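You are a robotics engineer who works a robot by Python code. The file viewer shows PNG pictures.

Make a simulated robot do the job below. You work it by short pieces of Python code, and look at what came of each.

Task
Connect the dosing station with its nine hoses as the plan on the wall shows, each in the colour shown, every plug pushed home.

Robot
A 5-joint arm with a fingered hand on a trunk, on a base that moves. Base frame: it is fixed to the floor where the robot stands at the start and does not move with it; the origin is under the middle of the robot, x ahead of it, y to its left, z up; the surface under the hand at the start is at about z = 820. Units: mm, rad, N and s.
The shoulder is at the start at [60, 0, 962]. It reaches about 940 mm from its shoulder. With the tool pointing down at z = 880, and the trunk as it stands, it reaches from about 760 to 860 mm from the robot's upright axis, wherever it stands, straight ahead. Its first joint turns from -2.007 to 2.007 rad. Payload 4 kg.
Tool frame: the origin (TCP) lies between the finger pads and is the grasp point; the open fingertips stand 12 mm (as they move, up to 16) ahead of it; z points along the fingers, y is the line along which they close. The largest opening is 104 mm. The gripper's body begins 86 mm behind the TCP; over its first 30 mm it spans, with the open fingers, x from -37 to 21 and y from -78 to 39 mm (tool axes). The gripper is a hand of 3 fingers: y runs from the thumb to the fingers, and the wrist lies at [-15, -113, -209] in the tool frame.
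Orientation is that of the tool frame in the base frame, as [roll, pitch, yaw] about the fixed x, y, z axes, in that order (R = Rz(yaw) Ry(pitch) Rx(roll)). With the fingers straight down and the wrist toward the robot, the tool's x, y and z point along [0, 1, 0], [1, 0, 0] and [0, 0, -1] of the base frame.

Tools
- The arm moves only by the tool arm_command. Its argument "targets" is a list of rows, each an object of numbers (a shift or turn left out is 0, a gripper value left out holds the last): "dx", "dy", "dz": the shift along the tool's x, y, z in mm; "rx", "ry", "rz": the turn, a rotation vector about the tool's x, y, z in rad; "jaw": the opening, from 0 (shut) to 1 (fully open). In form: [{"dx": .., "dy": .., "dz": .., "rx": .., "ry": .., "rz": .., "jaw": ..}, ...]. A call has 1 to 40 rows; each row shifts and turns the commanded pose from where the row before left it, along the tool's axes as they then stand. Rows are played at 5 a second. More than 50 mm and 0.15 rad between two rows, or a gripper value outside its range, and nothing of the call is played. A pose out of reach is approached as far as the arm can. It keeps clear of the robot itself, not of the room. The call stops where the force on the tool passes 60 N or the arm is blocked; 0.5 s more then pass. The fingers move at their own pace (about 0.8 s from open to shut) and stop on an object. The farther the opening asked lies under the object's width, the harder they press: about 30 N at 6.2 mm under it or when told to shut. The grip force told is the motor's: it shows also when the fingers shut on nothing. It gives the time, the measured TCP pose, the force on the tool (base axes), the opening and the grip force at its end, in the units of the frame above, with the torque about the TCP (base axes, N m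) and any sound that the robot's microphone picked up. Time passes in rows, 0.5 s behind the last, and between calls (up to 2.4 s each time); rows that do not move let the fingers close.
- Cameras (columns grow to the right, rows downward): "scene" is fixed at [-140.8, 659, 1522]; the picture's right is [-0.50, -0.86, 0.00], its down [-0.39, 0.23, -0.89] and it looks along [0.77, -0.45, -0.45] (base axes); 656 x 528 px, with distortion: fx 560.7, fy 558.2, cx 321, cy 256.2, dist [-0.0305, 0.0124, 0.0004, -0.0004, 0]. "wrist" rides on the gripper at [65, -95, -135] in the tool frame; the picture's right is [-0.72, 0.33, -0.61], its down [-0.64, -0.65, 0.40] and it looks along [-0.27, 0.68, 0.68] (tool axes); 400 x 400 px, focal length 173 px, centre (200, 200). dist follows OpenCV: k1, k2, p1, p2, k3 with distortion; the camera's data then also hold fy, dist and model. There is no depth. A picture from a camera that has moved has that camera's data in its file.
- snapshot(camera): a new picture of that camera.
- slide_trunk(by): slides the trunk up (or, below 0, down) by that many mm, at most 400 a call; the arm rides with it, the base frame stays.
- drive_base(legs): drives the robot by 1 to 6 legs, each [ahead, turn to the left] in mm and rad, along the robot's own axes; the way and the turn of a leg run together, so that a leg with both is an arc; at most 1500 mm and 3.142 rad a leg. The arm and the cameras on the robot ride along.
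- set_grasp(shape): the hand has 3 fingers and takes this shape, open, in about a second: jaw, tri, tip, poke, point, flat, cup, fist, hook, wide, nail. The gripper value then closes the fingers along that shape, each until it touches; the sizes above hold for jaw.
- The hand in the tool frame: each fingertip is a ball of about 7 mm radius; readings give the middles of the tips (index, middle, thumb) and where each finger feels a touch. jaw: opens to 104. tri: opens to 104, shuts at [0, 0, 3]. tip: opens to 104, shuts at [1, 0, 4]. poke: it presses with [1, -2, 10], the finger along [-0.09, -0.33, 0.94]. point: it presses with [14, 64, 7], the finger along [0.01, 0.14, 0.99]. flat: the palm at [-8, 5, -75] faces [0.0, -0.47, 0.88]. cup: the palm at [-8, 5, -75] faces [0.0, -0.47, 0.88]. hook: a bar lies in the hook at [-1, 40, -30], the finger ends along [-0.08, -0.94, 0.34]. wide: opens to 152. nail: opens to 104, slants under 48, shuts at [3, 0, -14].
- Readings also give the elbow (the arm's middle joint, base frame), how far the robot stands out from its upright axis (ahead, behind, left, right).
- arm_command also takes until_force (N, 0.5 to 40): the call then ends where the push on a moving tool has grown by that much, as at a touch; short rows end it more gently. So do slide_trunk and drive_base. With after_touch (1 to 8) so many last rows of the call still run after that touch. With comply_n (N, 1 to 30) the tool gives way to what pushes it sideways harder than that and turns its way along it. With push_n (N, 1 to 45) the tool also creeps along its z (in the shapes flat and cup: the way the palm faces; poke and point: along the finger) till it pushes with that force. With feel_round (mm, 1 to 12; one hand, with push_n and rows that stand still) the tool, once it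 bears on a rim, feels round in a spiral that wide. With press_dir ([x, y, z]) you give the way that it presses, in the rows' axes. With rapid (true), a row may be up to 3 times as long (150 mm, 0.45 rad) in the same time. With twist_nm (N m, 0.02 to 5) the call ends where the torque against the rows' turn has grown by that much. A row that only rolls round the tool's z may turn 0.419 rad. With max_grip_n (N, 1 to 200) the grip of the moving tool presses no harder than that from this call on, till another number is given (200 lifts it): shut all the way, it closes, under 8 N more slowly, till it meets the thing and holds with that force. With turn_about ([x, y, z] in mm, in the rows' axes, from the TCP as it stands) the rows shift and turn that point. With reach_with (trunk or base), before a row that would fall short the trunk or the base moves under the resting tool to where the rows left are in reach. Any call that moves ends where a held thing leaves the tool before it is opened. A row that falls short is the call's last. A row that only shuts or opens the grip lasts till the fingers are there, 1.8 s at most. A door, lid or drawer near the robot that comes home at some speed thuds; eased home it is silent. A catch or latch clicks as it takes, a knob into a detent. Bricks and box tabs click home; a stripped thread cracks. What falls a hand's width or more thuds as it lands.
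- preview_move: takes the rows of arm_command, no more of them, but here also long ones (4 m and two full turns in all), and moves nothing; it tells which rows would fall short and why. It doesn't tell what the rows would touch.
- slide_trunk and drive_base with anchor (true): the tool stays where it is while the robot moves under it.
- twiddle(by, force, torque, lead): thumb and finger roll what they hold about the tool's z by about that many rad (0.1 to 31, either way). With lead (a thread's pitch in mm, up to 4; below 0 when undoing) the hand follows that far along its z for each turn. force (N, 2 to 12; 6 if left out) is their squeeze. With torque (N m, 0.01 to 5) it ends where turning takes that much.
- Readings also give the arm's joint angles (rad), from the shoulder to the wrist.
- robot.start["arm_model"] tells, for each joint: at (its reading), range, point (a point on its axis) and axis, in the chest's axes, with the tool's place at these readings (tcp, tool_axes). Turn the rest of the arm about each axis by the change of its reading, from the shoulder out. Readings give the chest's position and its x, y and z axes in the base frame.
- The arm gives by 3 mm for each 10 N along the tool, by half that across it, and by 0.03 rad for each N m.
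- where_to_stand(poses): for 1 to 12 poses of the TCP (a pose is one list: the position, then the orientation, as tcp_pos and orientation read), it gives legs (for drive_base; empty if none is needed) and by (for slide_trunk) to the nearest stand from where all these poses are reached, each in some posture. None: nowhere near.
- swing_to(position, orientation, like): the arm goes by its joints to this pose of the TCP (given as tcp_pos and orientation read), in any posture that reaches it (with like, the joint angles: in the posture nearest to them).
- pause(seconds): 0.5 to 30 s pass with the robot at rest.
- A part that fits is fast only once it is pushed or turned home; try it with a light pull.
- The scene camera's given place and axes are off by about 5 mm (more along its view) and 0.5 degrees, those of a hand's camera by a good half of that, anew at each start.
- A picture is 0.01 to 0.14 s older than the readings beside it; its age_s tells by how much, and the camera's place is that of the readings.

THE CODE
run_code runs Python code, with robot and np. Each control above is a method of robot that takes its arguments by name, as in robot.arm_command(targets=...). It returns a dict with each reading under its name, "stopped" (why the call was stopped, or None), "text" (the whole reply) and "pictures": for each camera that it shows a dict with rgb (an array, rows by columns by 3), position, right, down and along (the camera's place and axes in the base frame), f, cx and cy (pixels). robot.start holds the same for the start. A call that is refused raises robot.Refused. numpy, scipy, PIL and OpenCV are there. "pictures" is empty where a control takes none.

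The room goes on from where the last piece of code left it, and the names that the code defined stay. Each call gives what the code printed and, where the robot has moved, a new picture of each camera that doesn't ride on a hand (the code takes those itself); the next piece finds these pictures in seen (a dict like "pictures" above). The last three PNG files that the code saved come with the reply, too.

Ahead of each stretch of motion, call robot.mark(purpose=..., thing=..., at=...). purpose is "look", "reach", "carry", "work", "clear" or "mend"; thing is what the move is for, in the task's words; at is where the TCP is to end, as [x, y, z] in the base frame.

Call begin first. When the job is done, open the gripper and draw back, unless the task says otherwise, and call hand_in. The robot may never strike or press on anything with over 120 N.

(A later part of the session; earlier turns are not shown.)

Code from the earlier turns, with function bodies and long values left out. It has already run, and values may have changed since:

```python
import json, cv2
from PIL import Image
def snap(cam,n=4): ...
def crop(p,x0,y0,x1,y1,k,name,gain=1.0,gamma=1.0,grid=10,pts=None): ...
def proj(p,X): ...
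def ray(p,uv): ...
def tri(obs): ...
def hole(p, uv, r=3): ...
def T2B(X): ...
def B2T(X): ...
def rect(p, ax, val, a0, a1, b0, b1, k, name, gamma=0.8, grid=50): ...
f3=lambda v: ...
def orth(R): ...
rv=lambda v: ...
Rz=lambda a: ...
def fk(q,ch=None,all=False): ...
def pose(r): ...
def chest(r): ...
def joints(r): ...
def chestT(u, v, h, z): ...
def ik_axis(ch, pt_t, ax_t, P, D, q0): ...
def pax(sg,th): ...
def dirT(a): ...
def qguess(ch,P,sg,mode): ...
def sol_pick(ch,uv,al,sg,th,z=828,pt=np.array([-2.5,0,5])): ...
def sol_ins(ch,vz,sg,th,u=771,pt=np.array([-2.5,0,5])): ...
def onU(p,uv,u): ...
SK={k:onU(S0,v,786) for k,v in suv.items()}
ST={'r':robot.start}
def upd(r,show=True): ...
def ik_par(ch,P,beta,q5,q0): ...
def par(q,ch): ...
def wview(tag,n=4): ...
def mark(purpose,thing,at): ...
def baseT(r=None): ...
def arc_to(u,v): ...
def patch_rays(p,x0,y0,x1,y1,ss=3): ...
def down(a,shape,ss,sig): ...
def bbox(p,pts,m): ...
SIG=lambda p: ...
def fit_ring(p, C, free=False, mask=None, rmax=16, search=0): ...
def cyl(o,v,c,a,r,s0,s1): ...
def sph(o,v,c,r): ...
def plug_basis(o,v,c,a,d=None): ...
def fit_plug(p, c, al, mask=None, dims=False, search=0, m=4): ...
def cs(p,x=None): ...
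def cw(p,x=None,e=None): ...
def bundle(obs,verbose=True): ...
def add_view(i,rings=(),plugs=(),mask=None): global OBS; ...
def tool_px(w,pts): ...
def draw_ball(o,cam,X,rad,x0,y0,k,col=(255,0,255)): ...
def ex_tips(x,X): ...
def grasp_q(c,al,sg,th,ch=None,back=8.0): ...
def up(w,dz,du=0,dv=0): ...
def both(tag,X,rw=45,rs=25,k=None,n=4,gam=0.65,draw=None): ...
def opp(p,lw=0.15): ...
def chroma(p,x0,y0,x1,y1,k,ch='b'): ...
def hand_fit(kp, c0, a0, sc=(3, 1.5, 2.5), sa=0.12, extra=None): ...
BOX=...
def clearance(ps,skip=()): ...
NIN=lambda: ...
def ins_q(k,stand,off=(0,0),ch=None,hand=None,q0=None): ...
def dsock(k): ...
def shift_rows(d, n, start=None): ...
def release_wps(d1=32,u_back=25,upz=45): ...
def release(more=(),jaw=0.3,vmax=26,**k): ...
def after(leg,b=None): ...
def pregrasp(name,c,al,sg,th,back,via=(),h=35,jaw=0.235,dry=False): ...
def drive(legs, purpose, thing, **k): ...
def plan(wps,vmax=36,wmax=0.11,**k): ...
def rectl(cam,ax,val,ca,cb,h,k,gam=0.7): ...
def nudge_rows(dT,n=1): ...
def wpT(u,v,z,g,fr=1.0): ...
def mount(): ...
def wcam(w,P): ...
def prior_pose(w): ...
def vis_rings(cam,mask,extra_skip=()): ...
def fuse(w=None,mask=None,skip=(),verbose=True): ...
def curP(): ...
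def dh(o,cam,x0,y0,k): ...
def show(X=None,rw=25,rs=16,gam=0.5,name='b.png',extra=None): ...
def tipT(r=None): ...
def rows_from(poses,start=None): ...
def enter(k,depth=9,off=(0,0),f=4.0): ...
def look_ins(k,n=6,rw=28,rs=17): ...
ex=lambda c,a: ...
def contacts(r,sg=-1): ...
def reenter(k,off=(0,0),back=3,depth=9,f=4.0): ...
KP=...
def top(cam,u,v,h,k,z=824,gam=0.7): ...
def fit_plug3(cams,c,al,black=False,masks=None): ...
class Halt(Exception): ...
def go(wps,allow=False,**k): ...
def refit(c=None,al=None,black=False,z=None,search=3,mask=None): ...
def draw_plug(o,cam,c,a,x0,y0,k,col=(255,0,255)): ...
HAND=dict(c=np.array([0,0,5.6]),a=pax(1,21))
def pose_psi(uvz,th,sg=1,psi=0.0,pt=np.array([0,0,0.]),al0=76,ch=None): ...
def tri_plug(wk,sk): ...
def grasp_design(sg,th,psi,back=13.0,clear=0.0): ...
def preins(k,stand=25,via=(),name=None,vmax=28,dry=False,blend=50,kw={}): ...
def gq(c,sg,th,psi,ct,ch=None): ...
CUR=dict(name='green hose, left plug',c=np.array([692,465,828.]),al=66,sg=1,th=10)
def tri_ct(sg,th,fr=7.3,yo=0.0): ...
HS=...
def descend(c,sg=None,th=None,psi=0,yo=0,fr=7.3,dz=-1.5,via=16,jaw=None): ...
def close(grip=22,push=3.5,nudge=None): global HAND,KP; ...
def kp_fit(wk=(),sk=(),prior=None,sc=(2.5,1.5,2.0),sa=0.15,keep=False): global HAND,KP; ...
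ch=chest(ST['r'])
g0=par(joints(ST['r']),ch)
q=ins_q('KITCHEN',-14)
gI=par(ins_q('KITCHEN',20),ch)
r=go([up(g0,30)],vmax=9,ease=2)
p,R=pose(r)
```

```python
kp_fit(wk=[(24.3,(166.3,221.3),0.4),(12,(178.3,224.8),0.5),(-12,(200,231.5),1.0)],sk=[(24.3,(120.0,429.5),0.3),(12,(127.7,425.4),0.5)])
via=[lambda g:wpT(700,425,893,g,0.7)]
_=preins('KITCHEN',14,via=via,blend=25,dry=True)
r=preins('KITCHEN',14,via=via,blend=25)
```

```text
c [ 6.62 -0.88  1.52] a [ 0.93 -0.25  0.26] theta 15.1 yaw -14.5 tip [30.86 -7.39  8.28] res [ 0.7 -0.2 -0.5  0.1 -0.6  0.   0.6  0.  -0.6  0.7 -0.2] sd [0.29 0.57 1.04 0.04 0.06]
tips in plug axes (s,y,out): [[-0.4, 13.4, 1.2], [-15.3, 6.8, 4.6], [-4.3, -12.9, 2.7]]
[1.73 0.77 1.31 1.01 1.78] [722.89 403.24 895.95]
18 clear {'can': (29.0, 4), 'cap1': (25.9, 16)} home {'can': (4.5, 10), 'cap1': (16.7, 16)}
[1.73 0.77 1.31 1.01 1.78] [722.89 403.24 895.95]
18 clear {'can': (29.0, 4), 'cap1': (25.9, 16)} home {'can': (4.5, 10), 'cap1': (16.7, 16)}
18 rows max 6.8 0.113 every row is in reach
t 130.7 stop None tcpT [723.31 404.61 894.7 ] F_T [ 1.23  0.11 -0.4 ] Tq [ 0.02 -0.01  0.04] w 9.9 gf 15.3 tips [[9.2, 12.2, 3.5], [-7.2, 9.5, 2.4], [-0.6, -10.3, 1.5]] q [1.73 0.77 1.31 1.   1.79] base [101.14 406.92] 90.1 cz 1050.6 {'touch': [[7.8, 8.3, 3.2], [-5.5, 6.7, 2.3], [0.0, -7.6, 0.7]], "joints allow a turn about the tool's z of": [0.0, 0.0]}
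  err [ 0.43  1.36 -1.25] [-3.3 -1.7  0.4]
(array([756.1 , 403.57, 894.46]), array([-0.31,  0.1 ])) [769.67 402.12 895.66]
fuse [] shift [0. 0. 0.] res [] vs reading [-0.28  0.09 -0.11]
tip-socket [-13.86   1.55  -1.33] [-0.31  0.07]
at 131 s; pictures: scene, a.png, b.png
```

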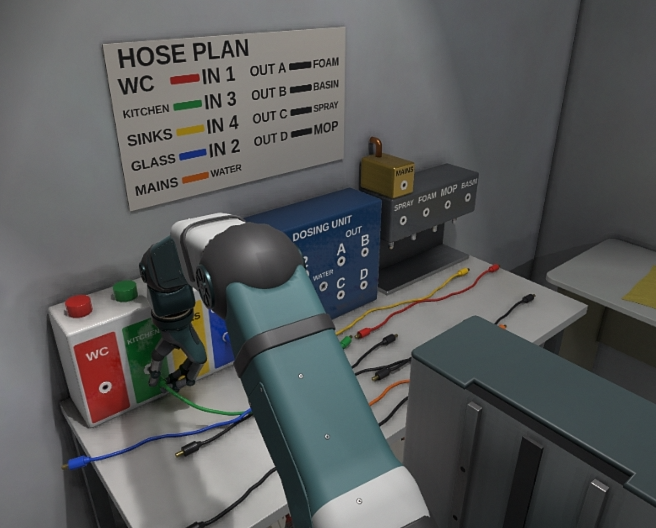

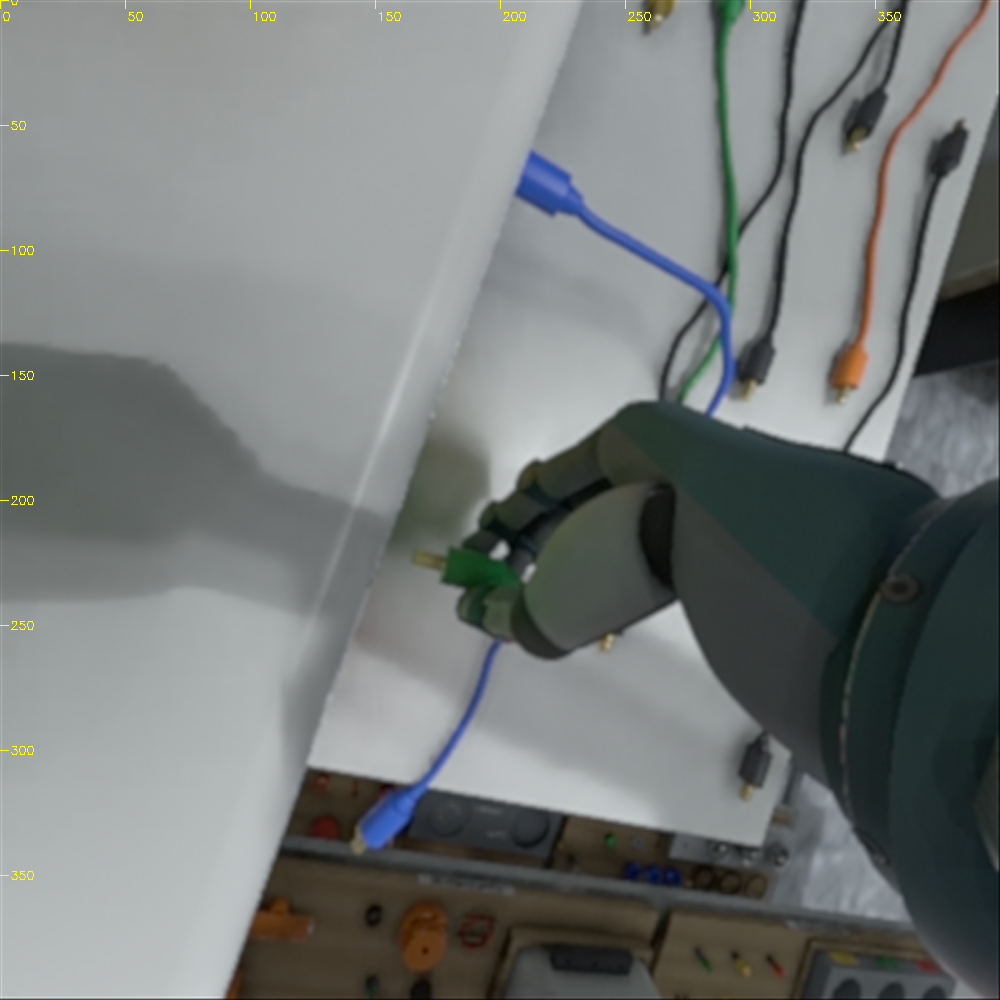

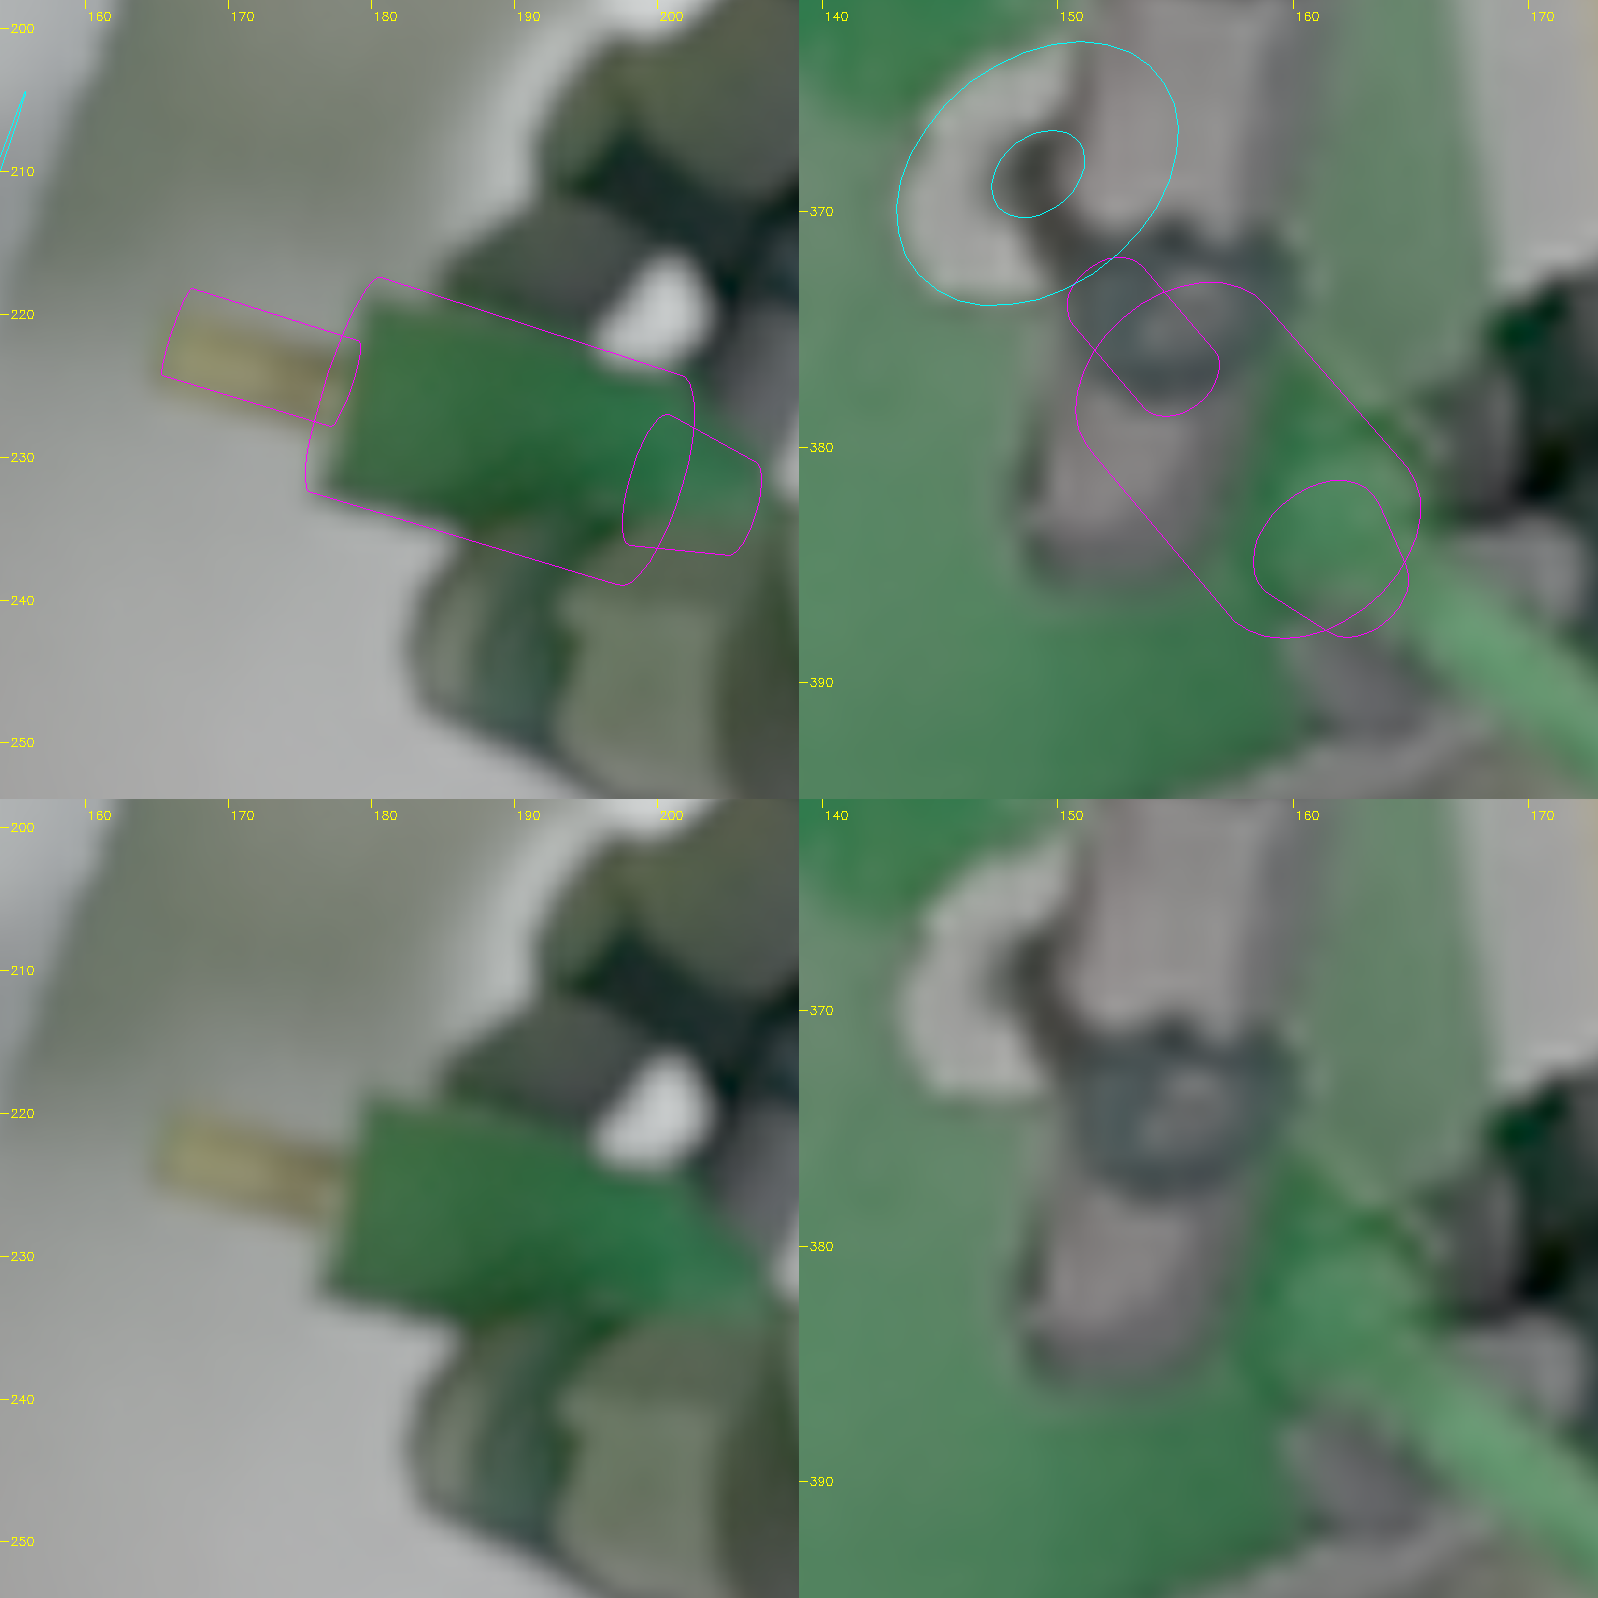

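```python
s=snap('scene',16); ST['S']=s
def enh(cam,x0,y0,x1,y1,k,lo=2,hi=98):
    im=cam['rgb'].astype(np.float32); M=np.array([[1/k,0,x0],[0,1/k,y0]],np.float32)
    o=cv2.warpAffine(im,M,(int((x1-x0)*k),int((y1-y0)*k)),flags=cv2.INTER_CUBIC|cv2.WARP_INVERSE_MAP)
    a,b=np.percentile(o,lo),np.percentile(o,hi); return (np.clip((o-a)/(b-a),0,1)*255).astype(np.uint8).copy()
sc=cs(s); o=crop(sc,148,368,184,404,22,None,gamma=1.0); o2=o.copy(); dh(o2,sc,148,368,22)
Image.fromarray(np.hstack([o,o2])).save('b.png')
p,R=curP(); 
for s_ in (24.3,12,-12,-19.5,-30): print(s_,proj(sc,p+R@(HAND['c']+s_*HAND['a'])))
```

```text
24.3 [[152.15 373.58]]
12 [[155.11 377.05]]
-12 [[161.03 383.99]]
-19.5 [[162.93 386.2 ]]
-30 [[165.62 389.35]]
at 131 s; pictures: b.png
```

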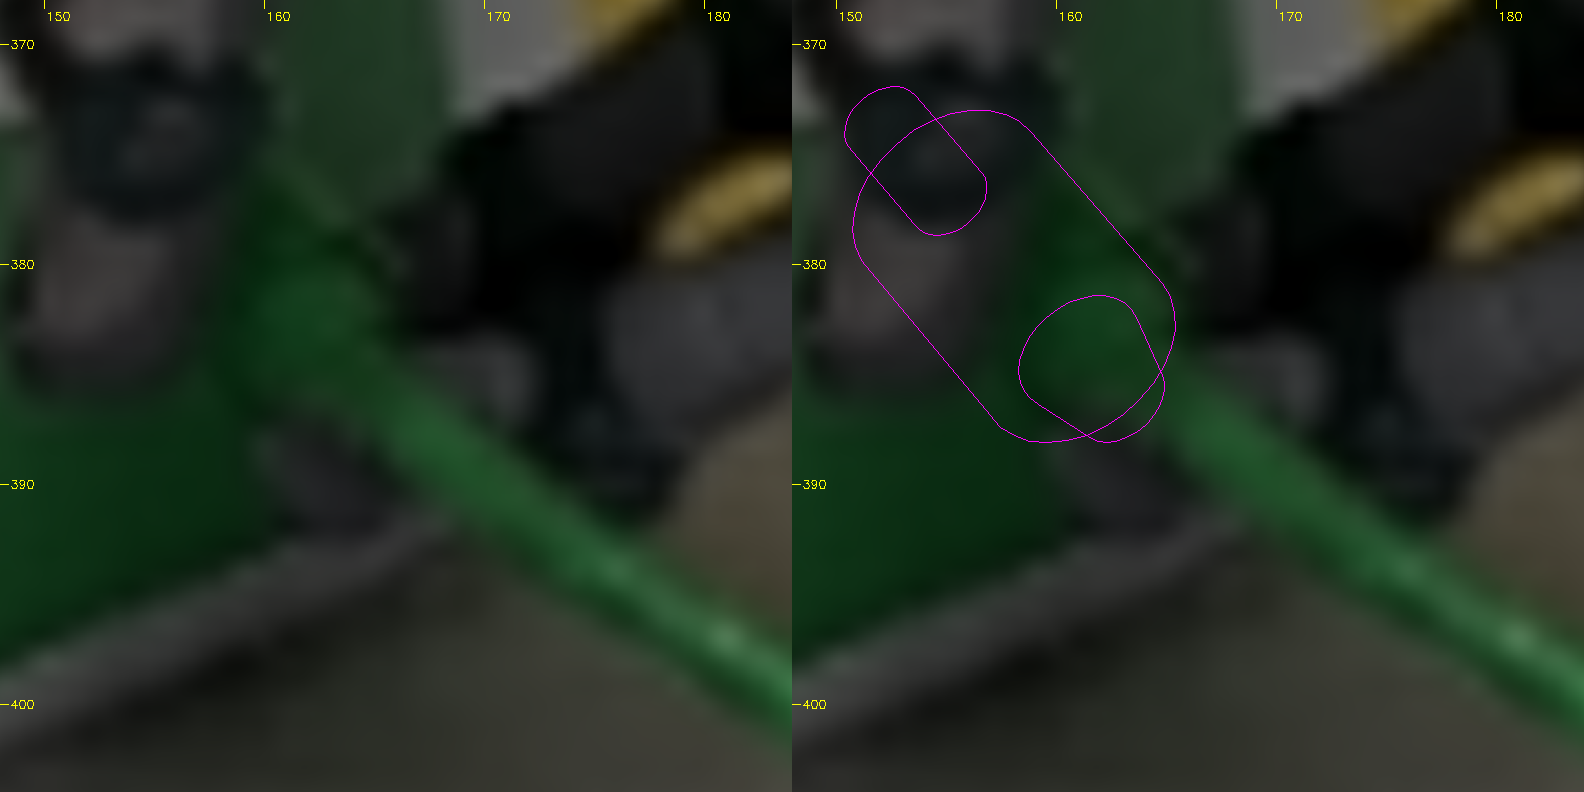

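```python
KP=[(c_,P_,s_,uv,sg*1.5) for c_,P_,s_,uv,sg in KP if c_['f']>300]
kp_fit(wk=[(24.3,(165.3,222.2),0.35),(12,(177.8,225.7),0.45),(-12,(200,231.7),0.8)],sk=[(-13,(162.2,382.6),0.8),(-19.5,(163.9,384.8),0.6),(-30,(167,388.2),1.0)],keep=True,sc=(3,3,3),sa=0.2)
print(tipT()[0]-SK['KITCHEN'],tipT()[1])
p,R=curP(); show(p+R@(HAND['c']+4*HAND['a']),rw=28,rs=17,gam=0.45,extra=dsock('KITCHEN'))
```

```text
c [ 7.53 -1.63  0.05] a [ 0.91 -0.31  0.28] theta 16.5 yaw -17.9 tip [31.15 -9.63  7.42] res [ 0.2  1.  -0.8  0.5  1.3  0.3 -0.4 -1.2 -0.5 -1.6 -0.5  0.6 -0.4  0.2 -0.3 -0.2  1.6] sd [0.31 0.49 0.75 0.03 0.04]
tips in plug axes (s,y,out): [[-1.8, 14.0, 2.8], [-16.1, 6.5, 6.6], [-4.3, -10.5, 3.8]]
[-13.25   2.65   0.73] [3.4  0.92]
at 131 s; pictures: b.png
```

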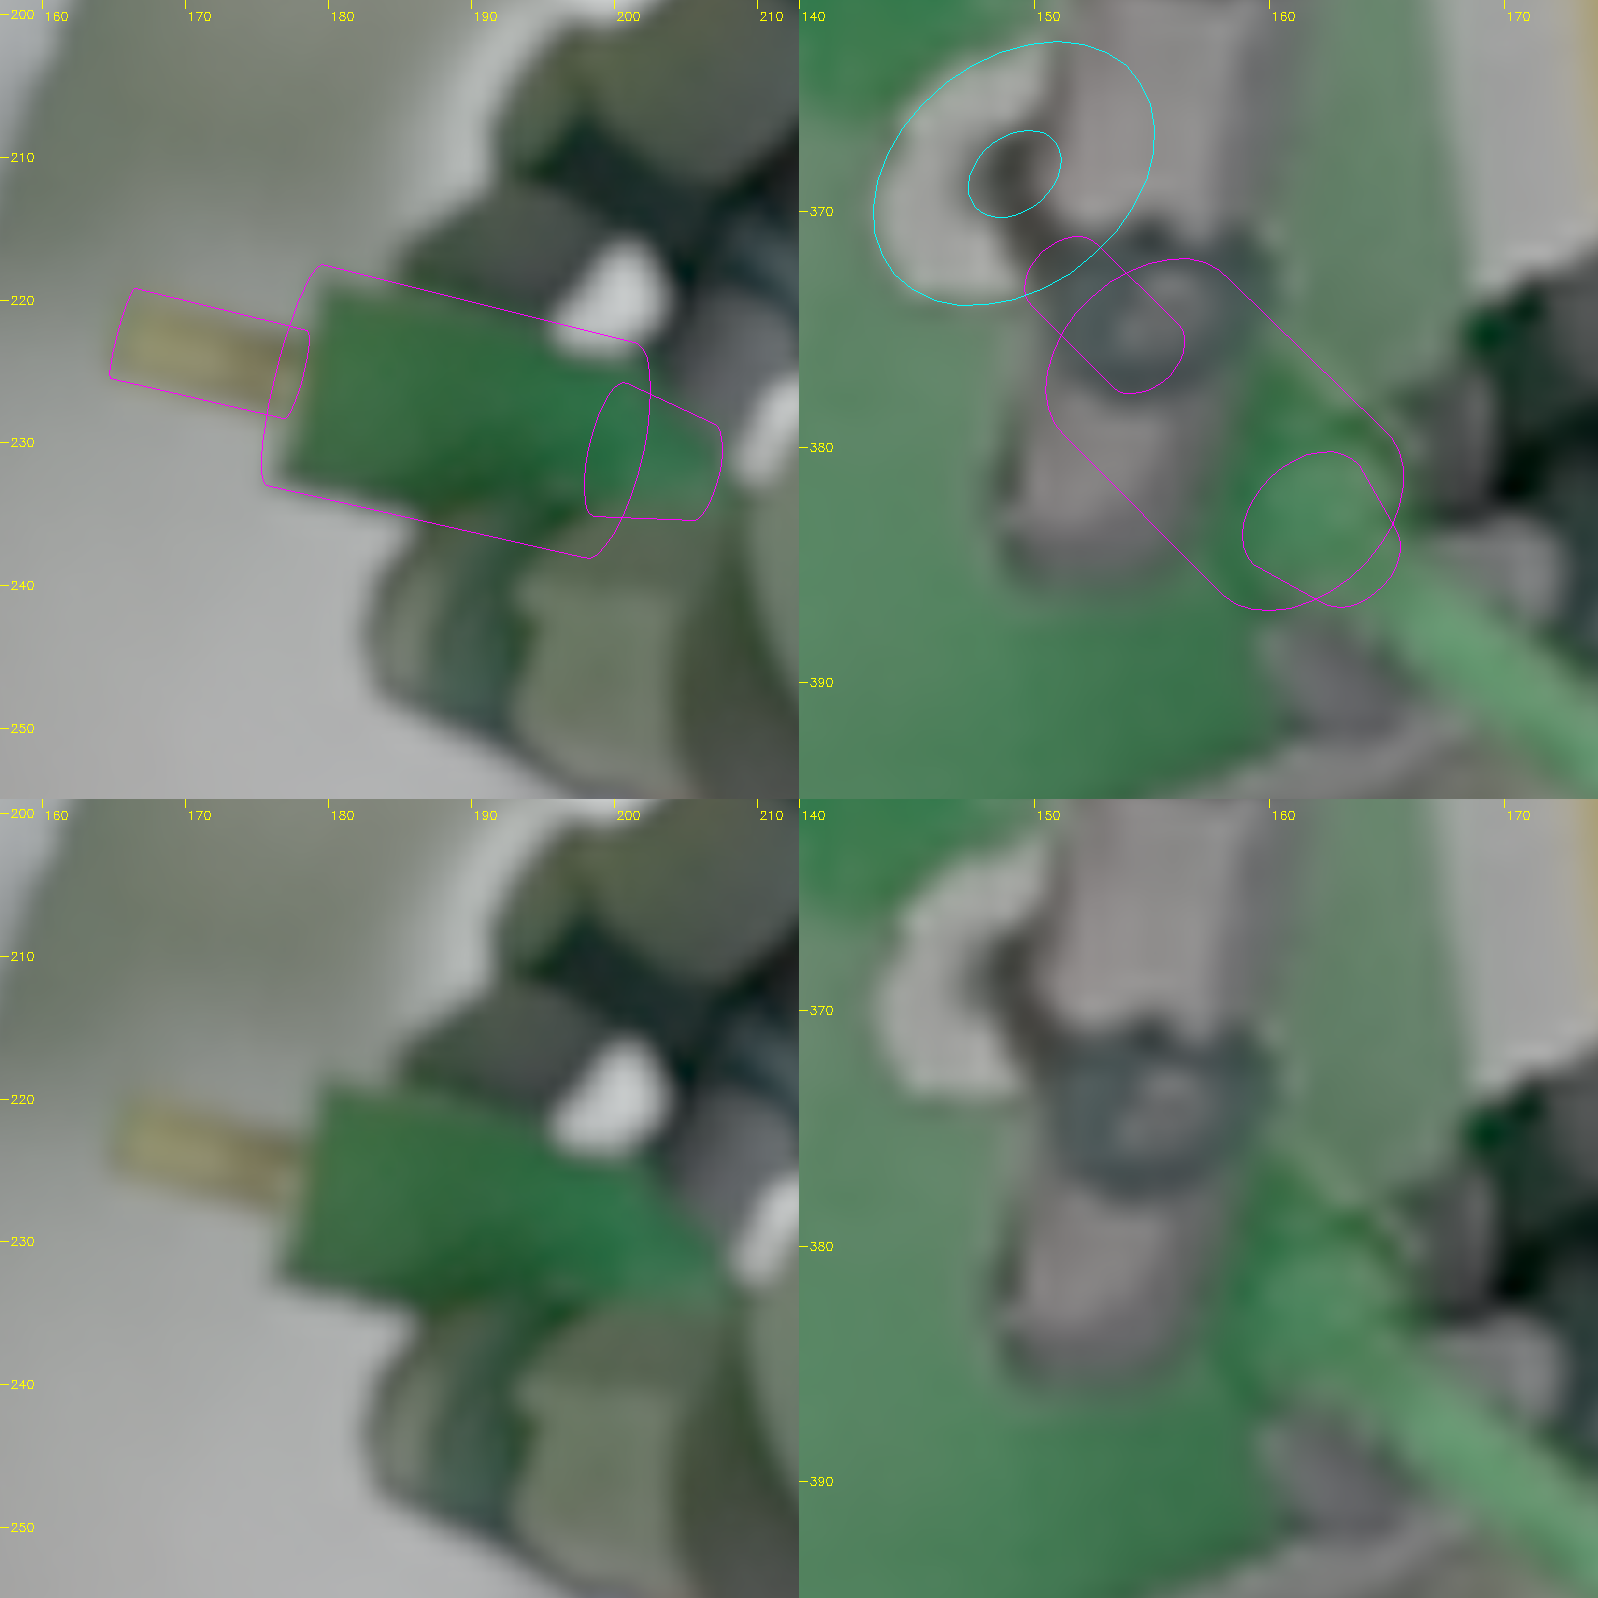

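```python
print(clearance([fk(ins_q('KITCHEN',-14),chest(ST['r']))]))
r=enter('KITCHEN',depth=10,off=(0,0.4),f=4.0)
look_ins('KITCHEN')
```

```text
{'can': (4.2, 10), 'cap1': (15.4, 16), 'cap2': (28.4, 16)}
9 rows max 3.1 0.034 every row is in reach
t 132.9 stop stopped in row 9: the force on the tool changed by as much as was asked; the commanded pose now lies on the row's line, as far along as the tool got tcpT [740.69 403.74 895.7 ] F_T [-0.11  0.62 -0.5 ] Tq [ 0.03 -0.01 -0.03] w 8.2 gf 15.6 tips [[9.6, 12.3, 5.1], [-8.8, 9.7, 3.6], [-1.9, -9.3, 2.3]] q [1.72 0.83 1.19 1.08 1.85] base [101.14 406.92] 90.1 cz 1050.6 {'touch': [[9.1, 7.8, 2.3], [-7.1, 6.6, 0.6], [-0.3, -5.7, 0.4]], "joints allow a turn about the tool's z of": [0.0, 0.0], 'stopped in row 9': "the force on the tool changed by as much as was asked; the commanded pose now lies on the row's line, as far along as the tool got"}
  err [-5.64 -0.44  0.89] [1.5 5.8 5.1]
tip-socket [ 4.38 -0.33  1.1 ] [-0.04 -0.33]
fuse [] shift [0. 0. 0.] res [] vs reading [-0.97  0.1  -0.66]
tip-socket [ 3.4  -0.27  0.45] [-0.11 -0.32]
at 133 s; pictures: scene, a.png, b.png
```

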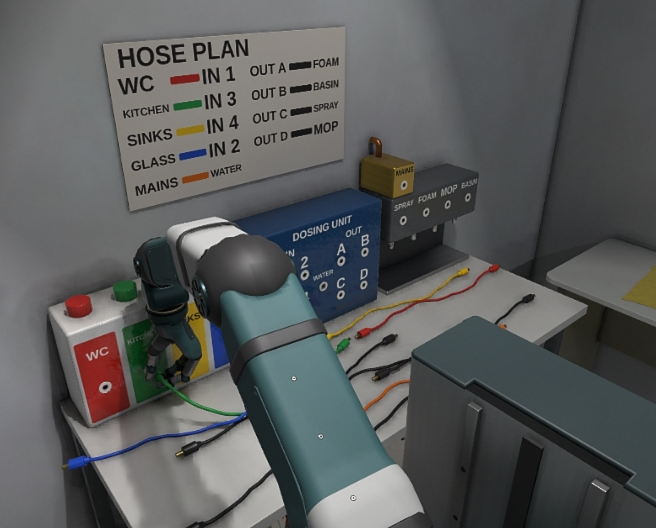

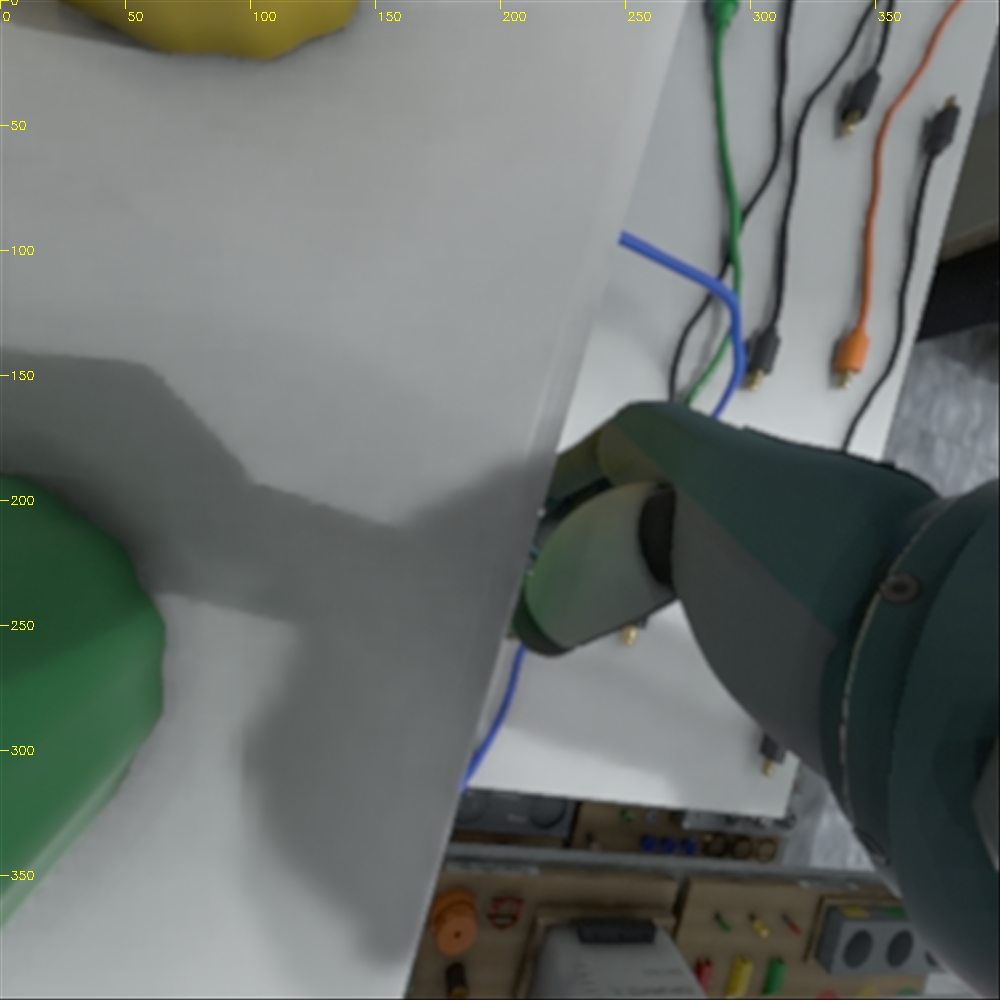

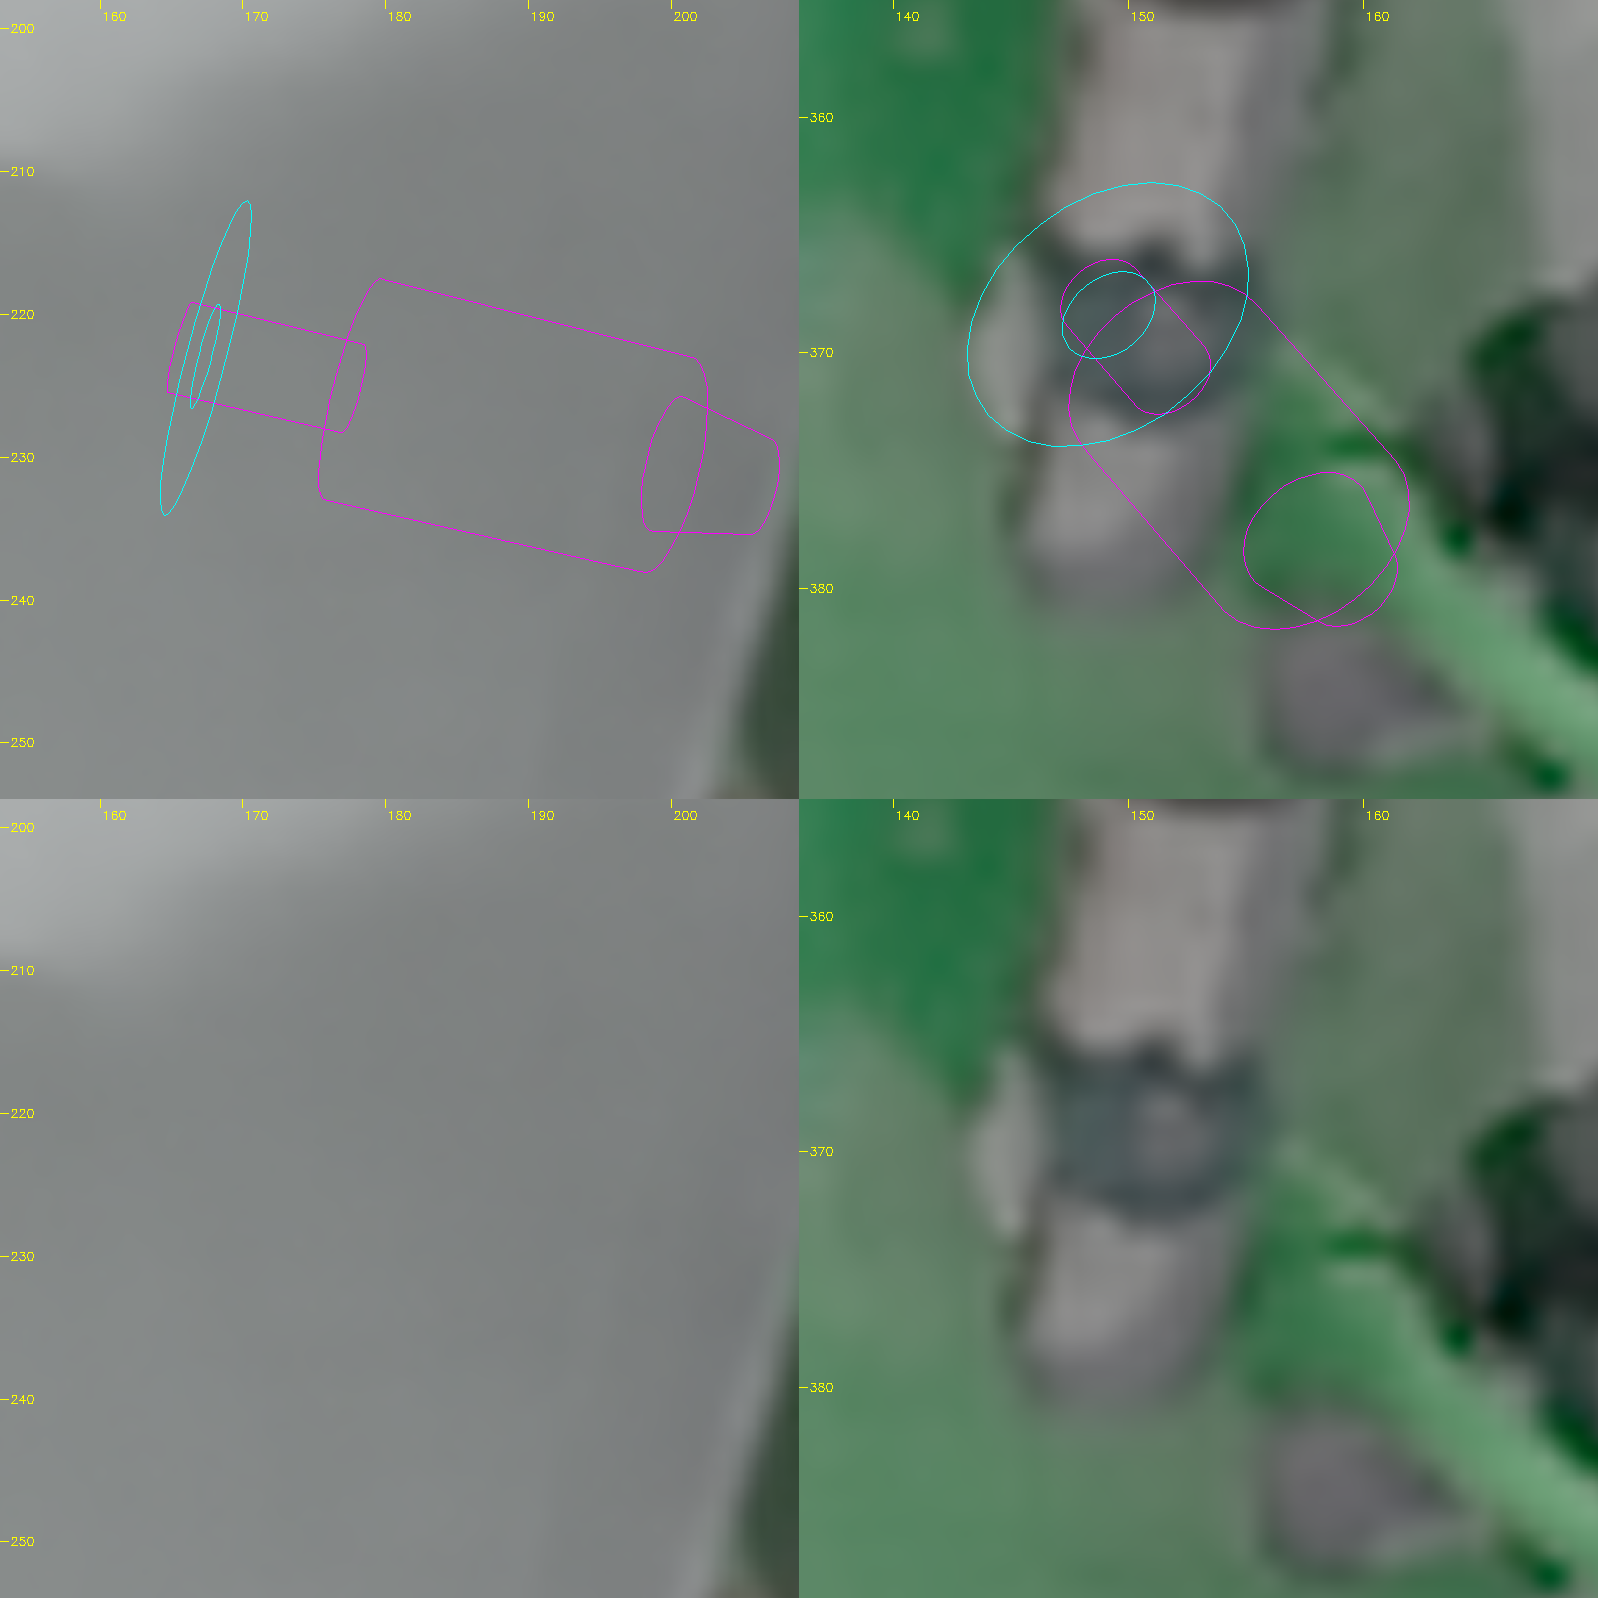

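```python
def pdir(): return [float(x) for x in pose(ST['r'])[1].T@NIN()]
mark('work','feel the plug into KITCHEN',par(ins_q('KITCHEN',-9),chest(ST['r']))[:3])
r=upd(robot.arm_command(targets=[{}]*4,push_n=3,feel_round=4,press_dir=pdir())); print(r['text'])
look_ins('KITCHEN')
```

```text
t 141.4 stop stopped in row 4: it sank and bears again, or is held from two sides; the commanded pose is now the measured one tcpT [749.63 402.66 896.  ] F_T [-0.98  0.86 -0.4 ] Tq [0.   0.   0.05] w 0.2 gf 20.6 tips [[6.7, 1.7, 3.5], [-10.1, 3.0, 2.4], [-0.9, 0.8, 0.7]] q [1.72 0.86 1.13 1.11 1.85] base [101.14 406.92] 90.1 cz 1050.6 {'mean force': [-2.02, -1.24, -1.31], 'touch': [[10.5, 10.0, -16.1], None, None], "joints allow a turn about the tool's z of": [0.0, 0.0], 'the tool went since the first touch': [7.0, 0.1, 0.8], 'stopped in row 4': 'it sank and bears again, or is held from two sides; the commanded pose is now the measured one'}
t: 141.4
tcp_pos: [679.2, 512.6, 896.0]
orientation: [-2.488, -0.034, -0.277]
force: [-1.1, 0.7, -0.4]
mean force: [-2.02, -1.24, -1.31]
wrist_torque: [0.0, 0.0, 0.05]
width: 0.2
gripper_force: 20.6
shape: tri
fingertips: [[6.7, 1.7, 3.5], [-10.1, 3.0, 2.4], [-0.9, 0.8, 0.7]]
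touch: [[10.5, 10.0, -16.1], -, -]
joint angles: [1.723, 0.86, 0.0, 1.134, 0.0, 1.11, 1.854]
elbow: [307.4, 480.2, 1244.2]
joints allow a turn about the tool's z of: [0.0, 0.0]
the tool went since the first touch: [7.0, 0.1, 0.8]
trunk travel left (down, up): [-563.0, 427.0]
robot x, y, heading: [37.7, 417.6, 1.726]
stands out: [286.0, 286.0, 326.0, 721.0]
chest position: [35.1, 420.7, 1050.6]
chest axes: [[-0.1562, 0.9877, 0.0], [-0.9877, -0.1562, 0.0001], [0.0, 0.0001, 1.0]]
stopped in row 4: it sank and bears again, or is held from two sides; the commanded pose is now the measured one
fuse [] shift [0. 0. 0.] res [] vs reading [-0.47 -0.4   0.68]
tip-socket [12.85 -1.85  2.1 ] [-0.11 -0.3 ]
at 141 s; pictures: scene, a.png, b.png
```

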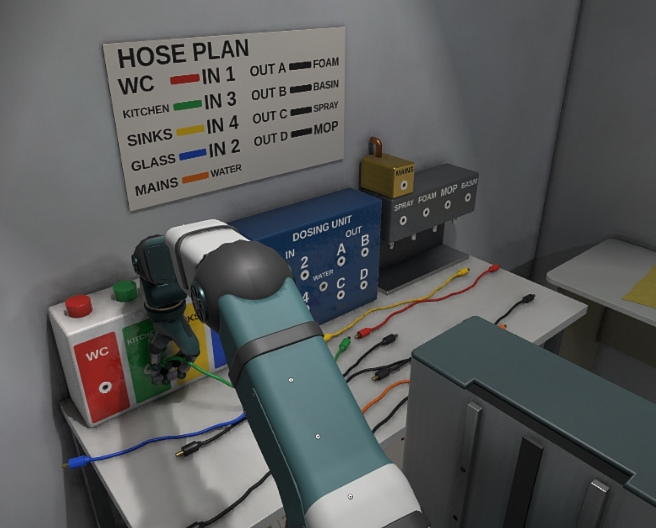

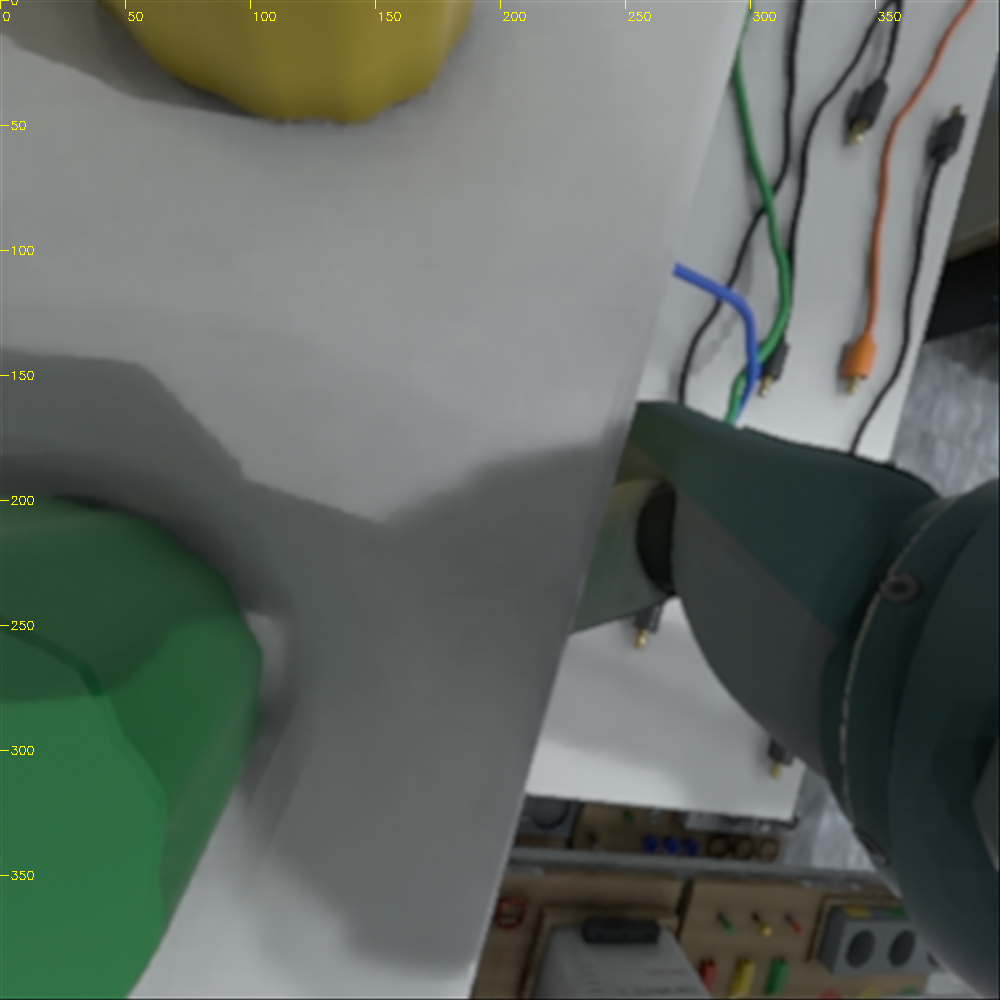

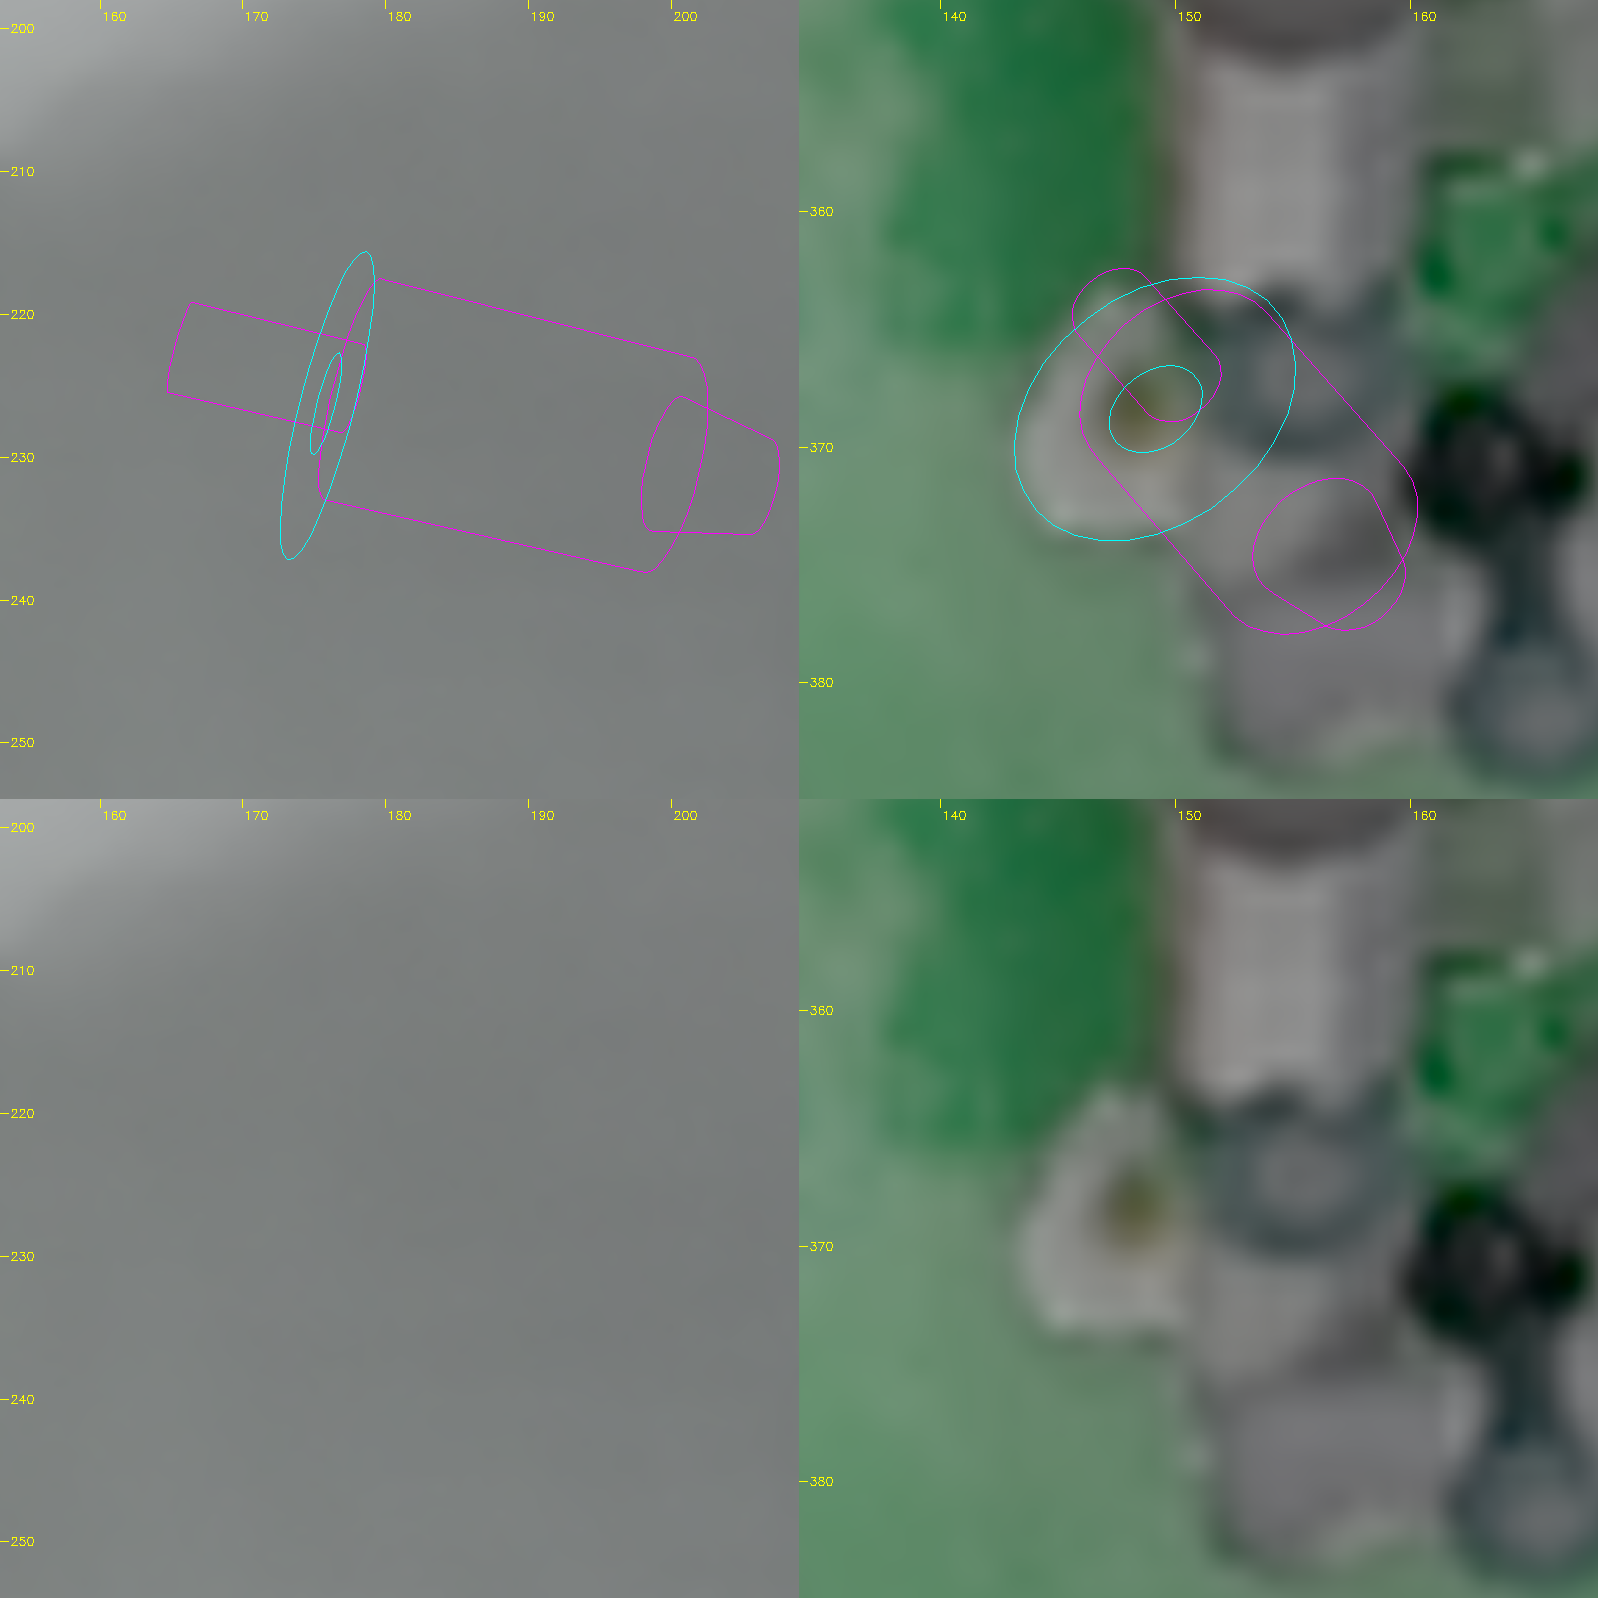

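```python
s=snap('scene',16); ST['S']=s; sc=cs(s)
o=crop(sc,135,335,215,400,20,'b.png',gamma=0.55)
w=wview('x',6); crop(w,200,150,330,280,8,'a.png',gamma=0.5)
p,R=curP(); print(B2T(R.T).round(2))
```

```text
[[ 0.91 -0.42  0.03]
 [-0.31 -0.73 -0.61]
 [ 0.28  0.54 -0.79]]
at 141 s; pictures: b.png, a.png
```

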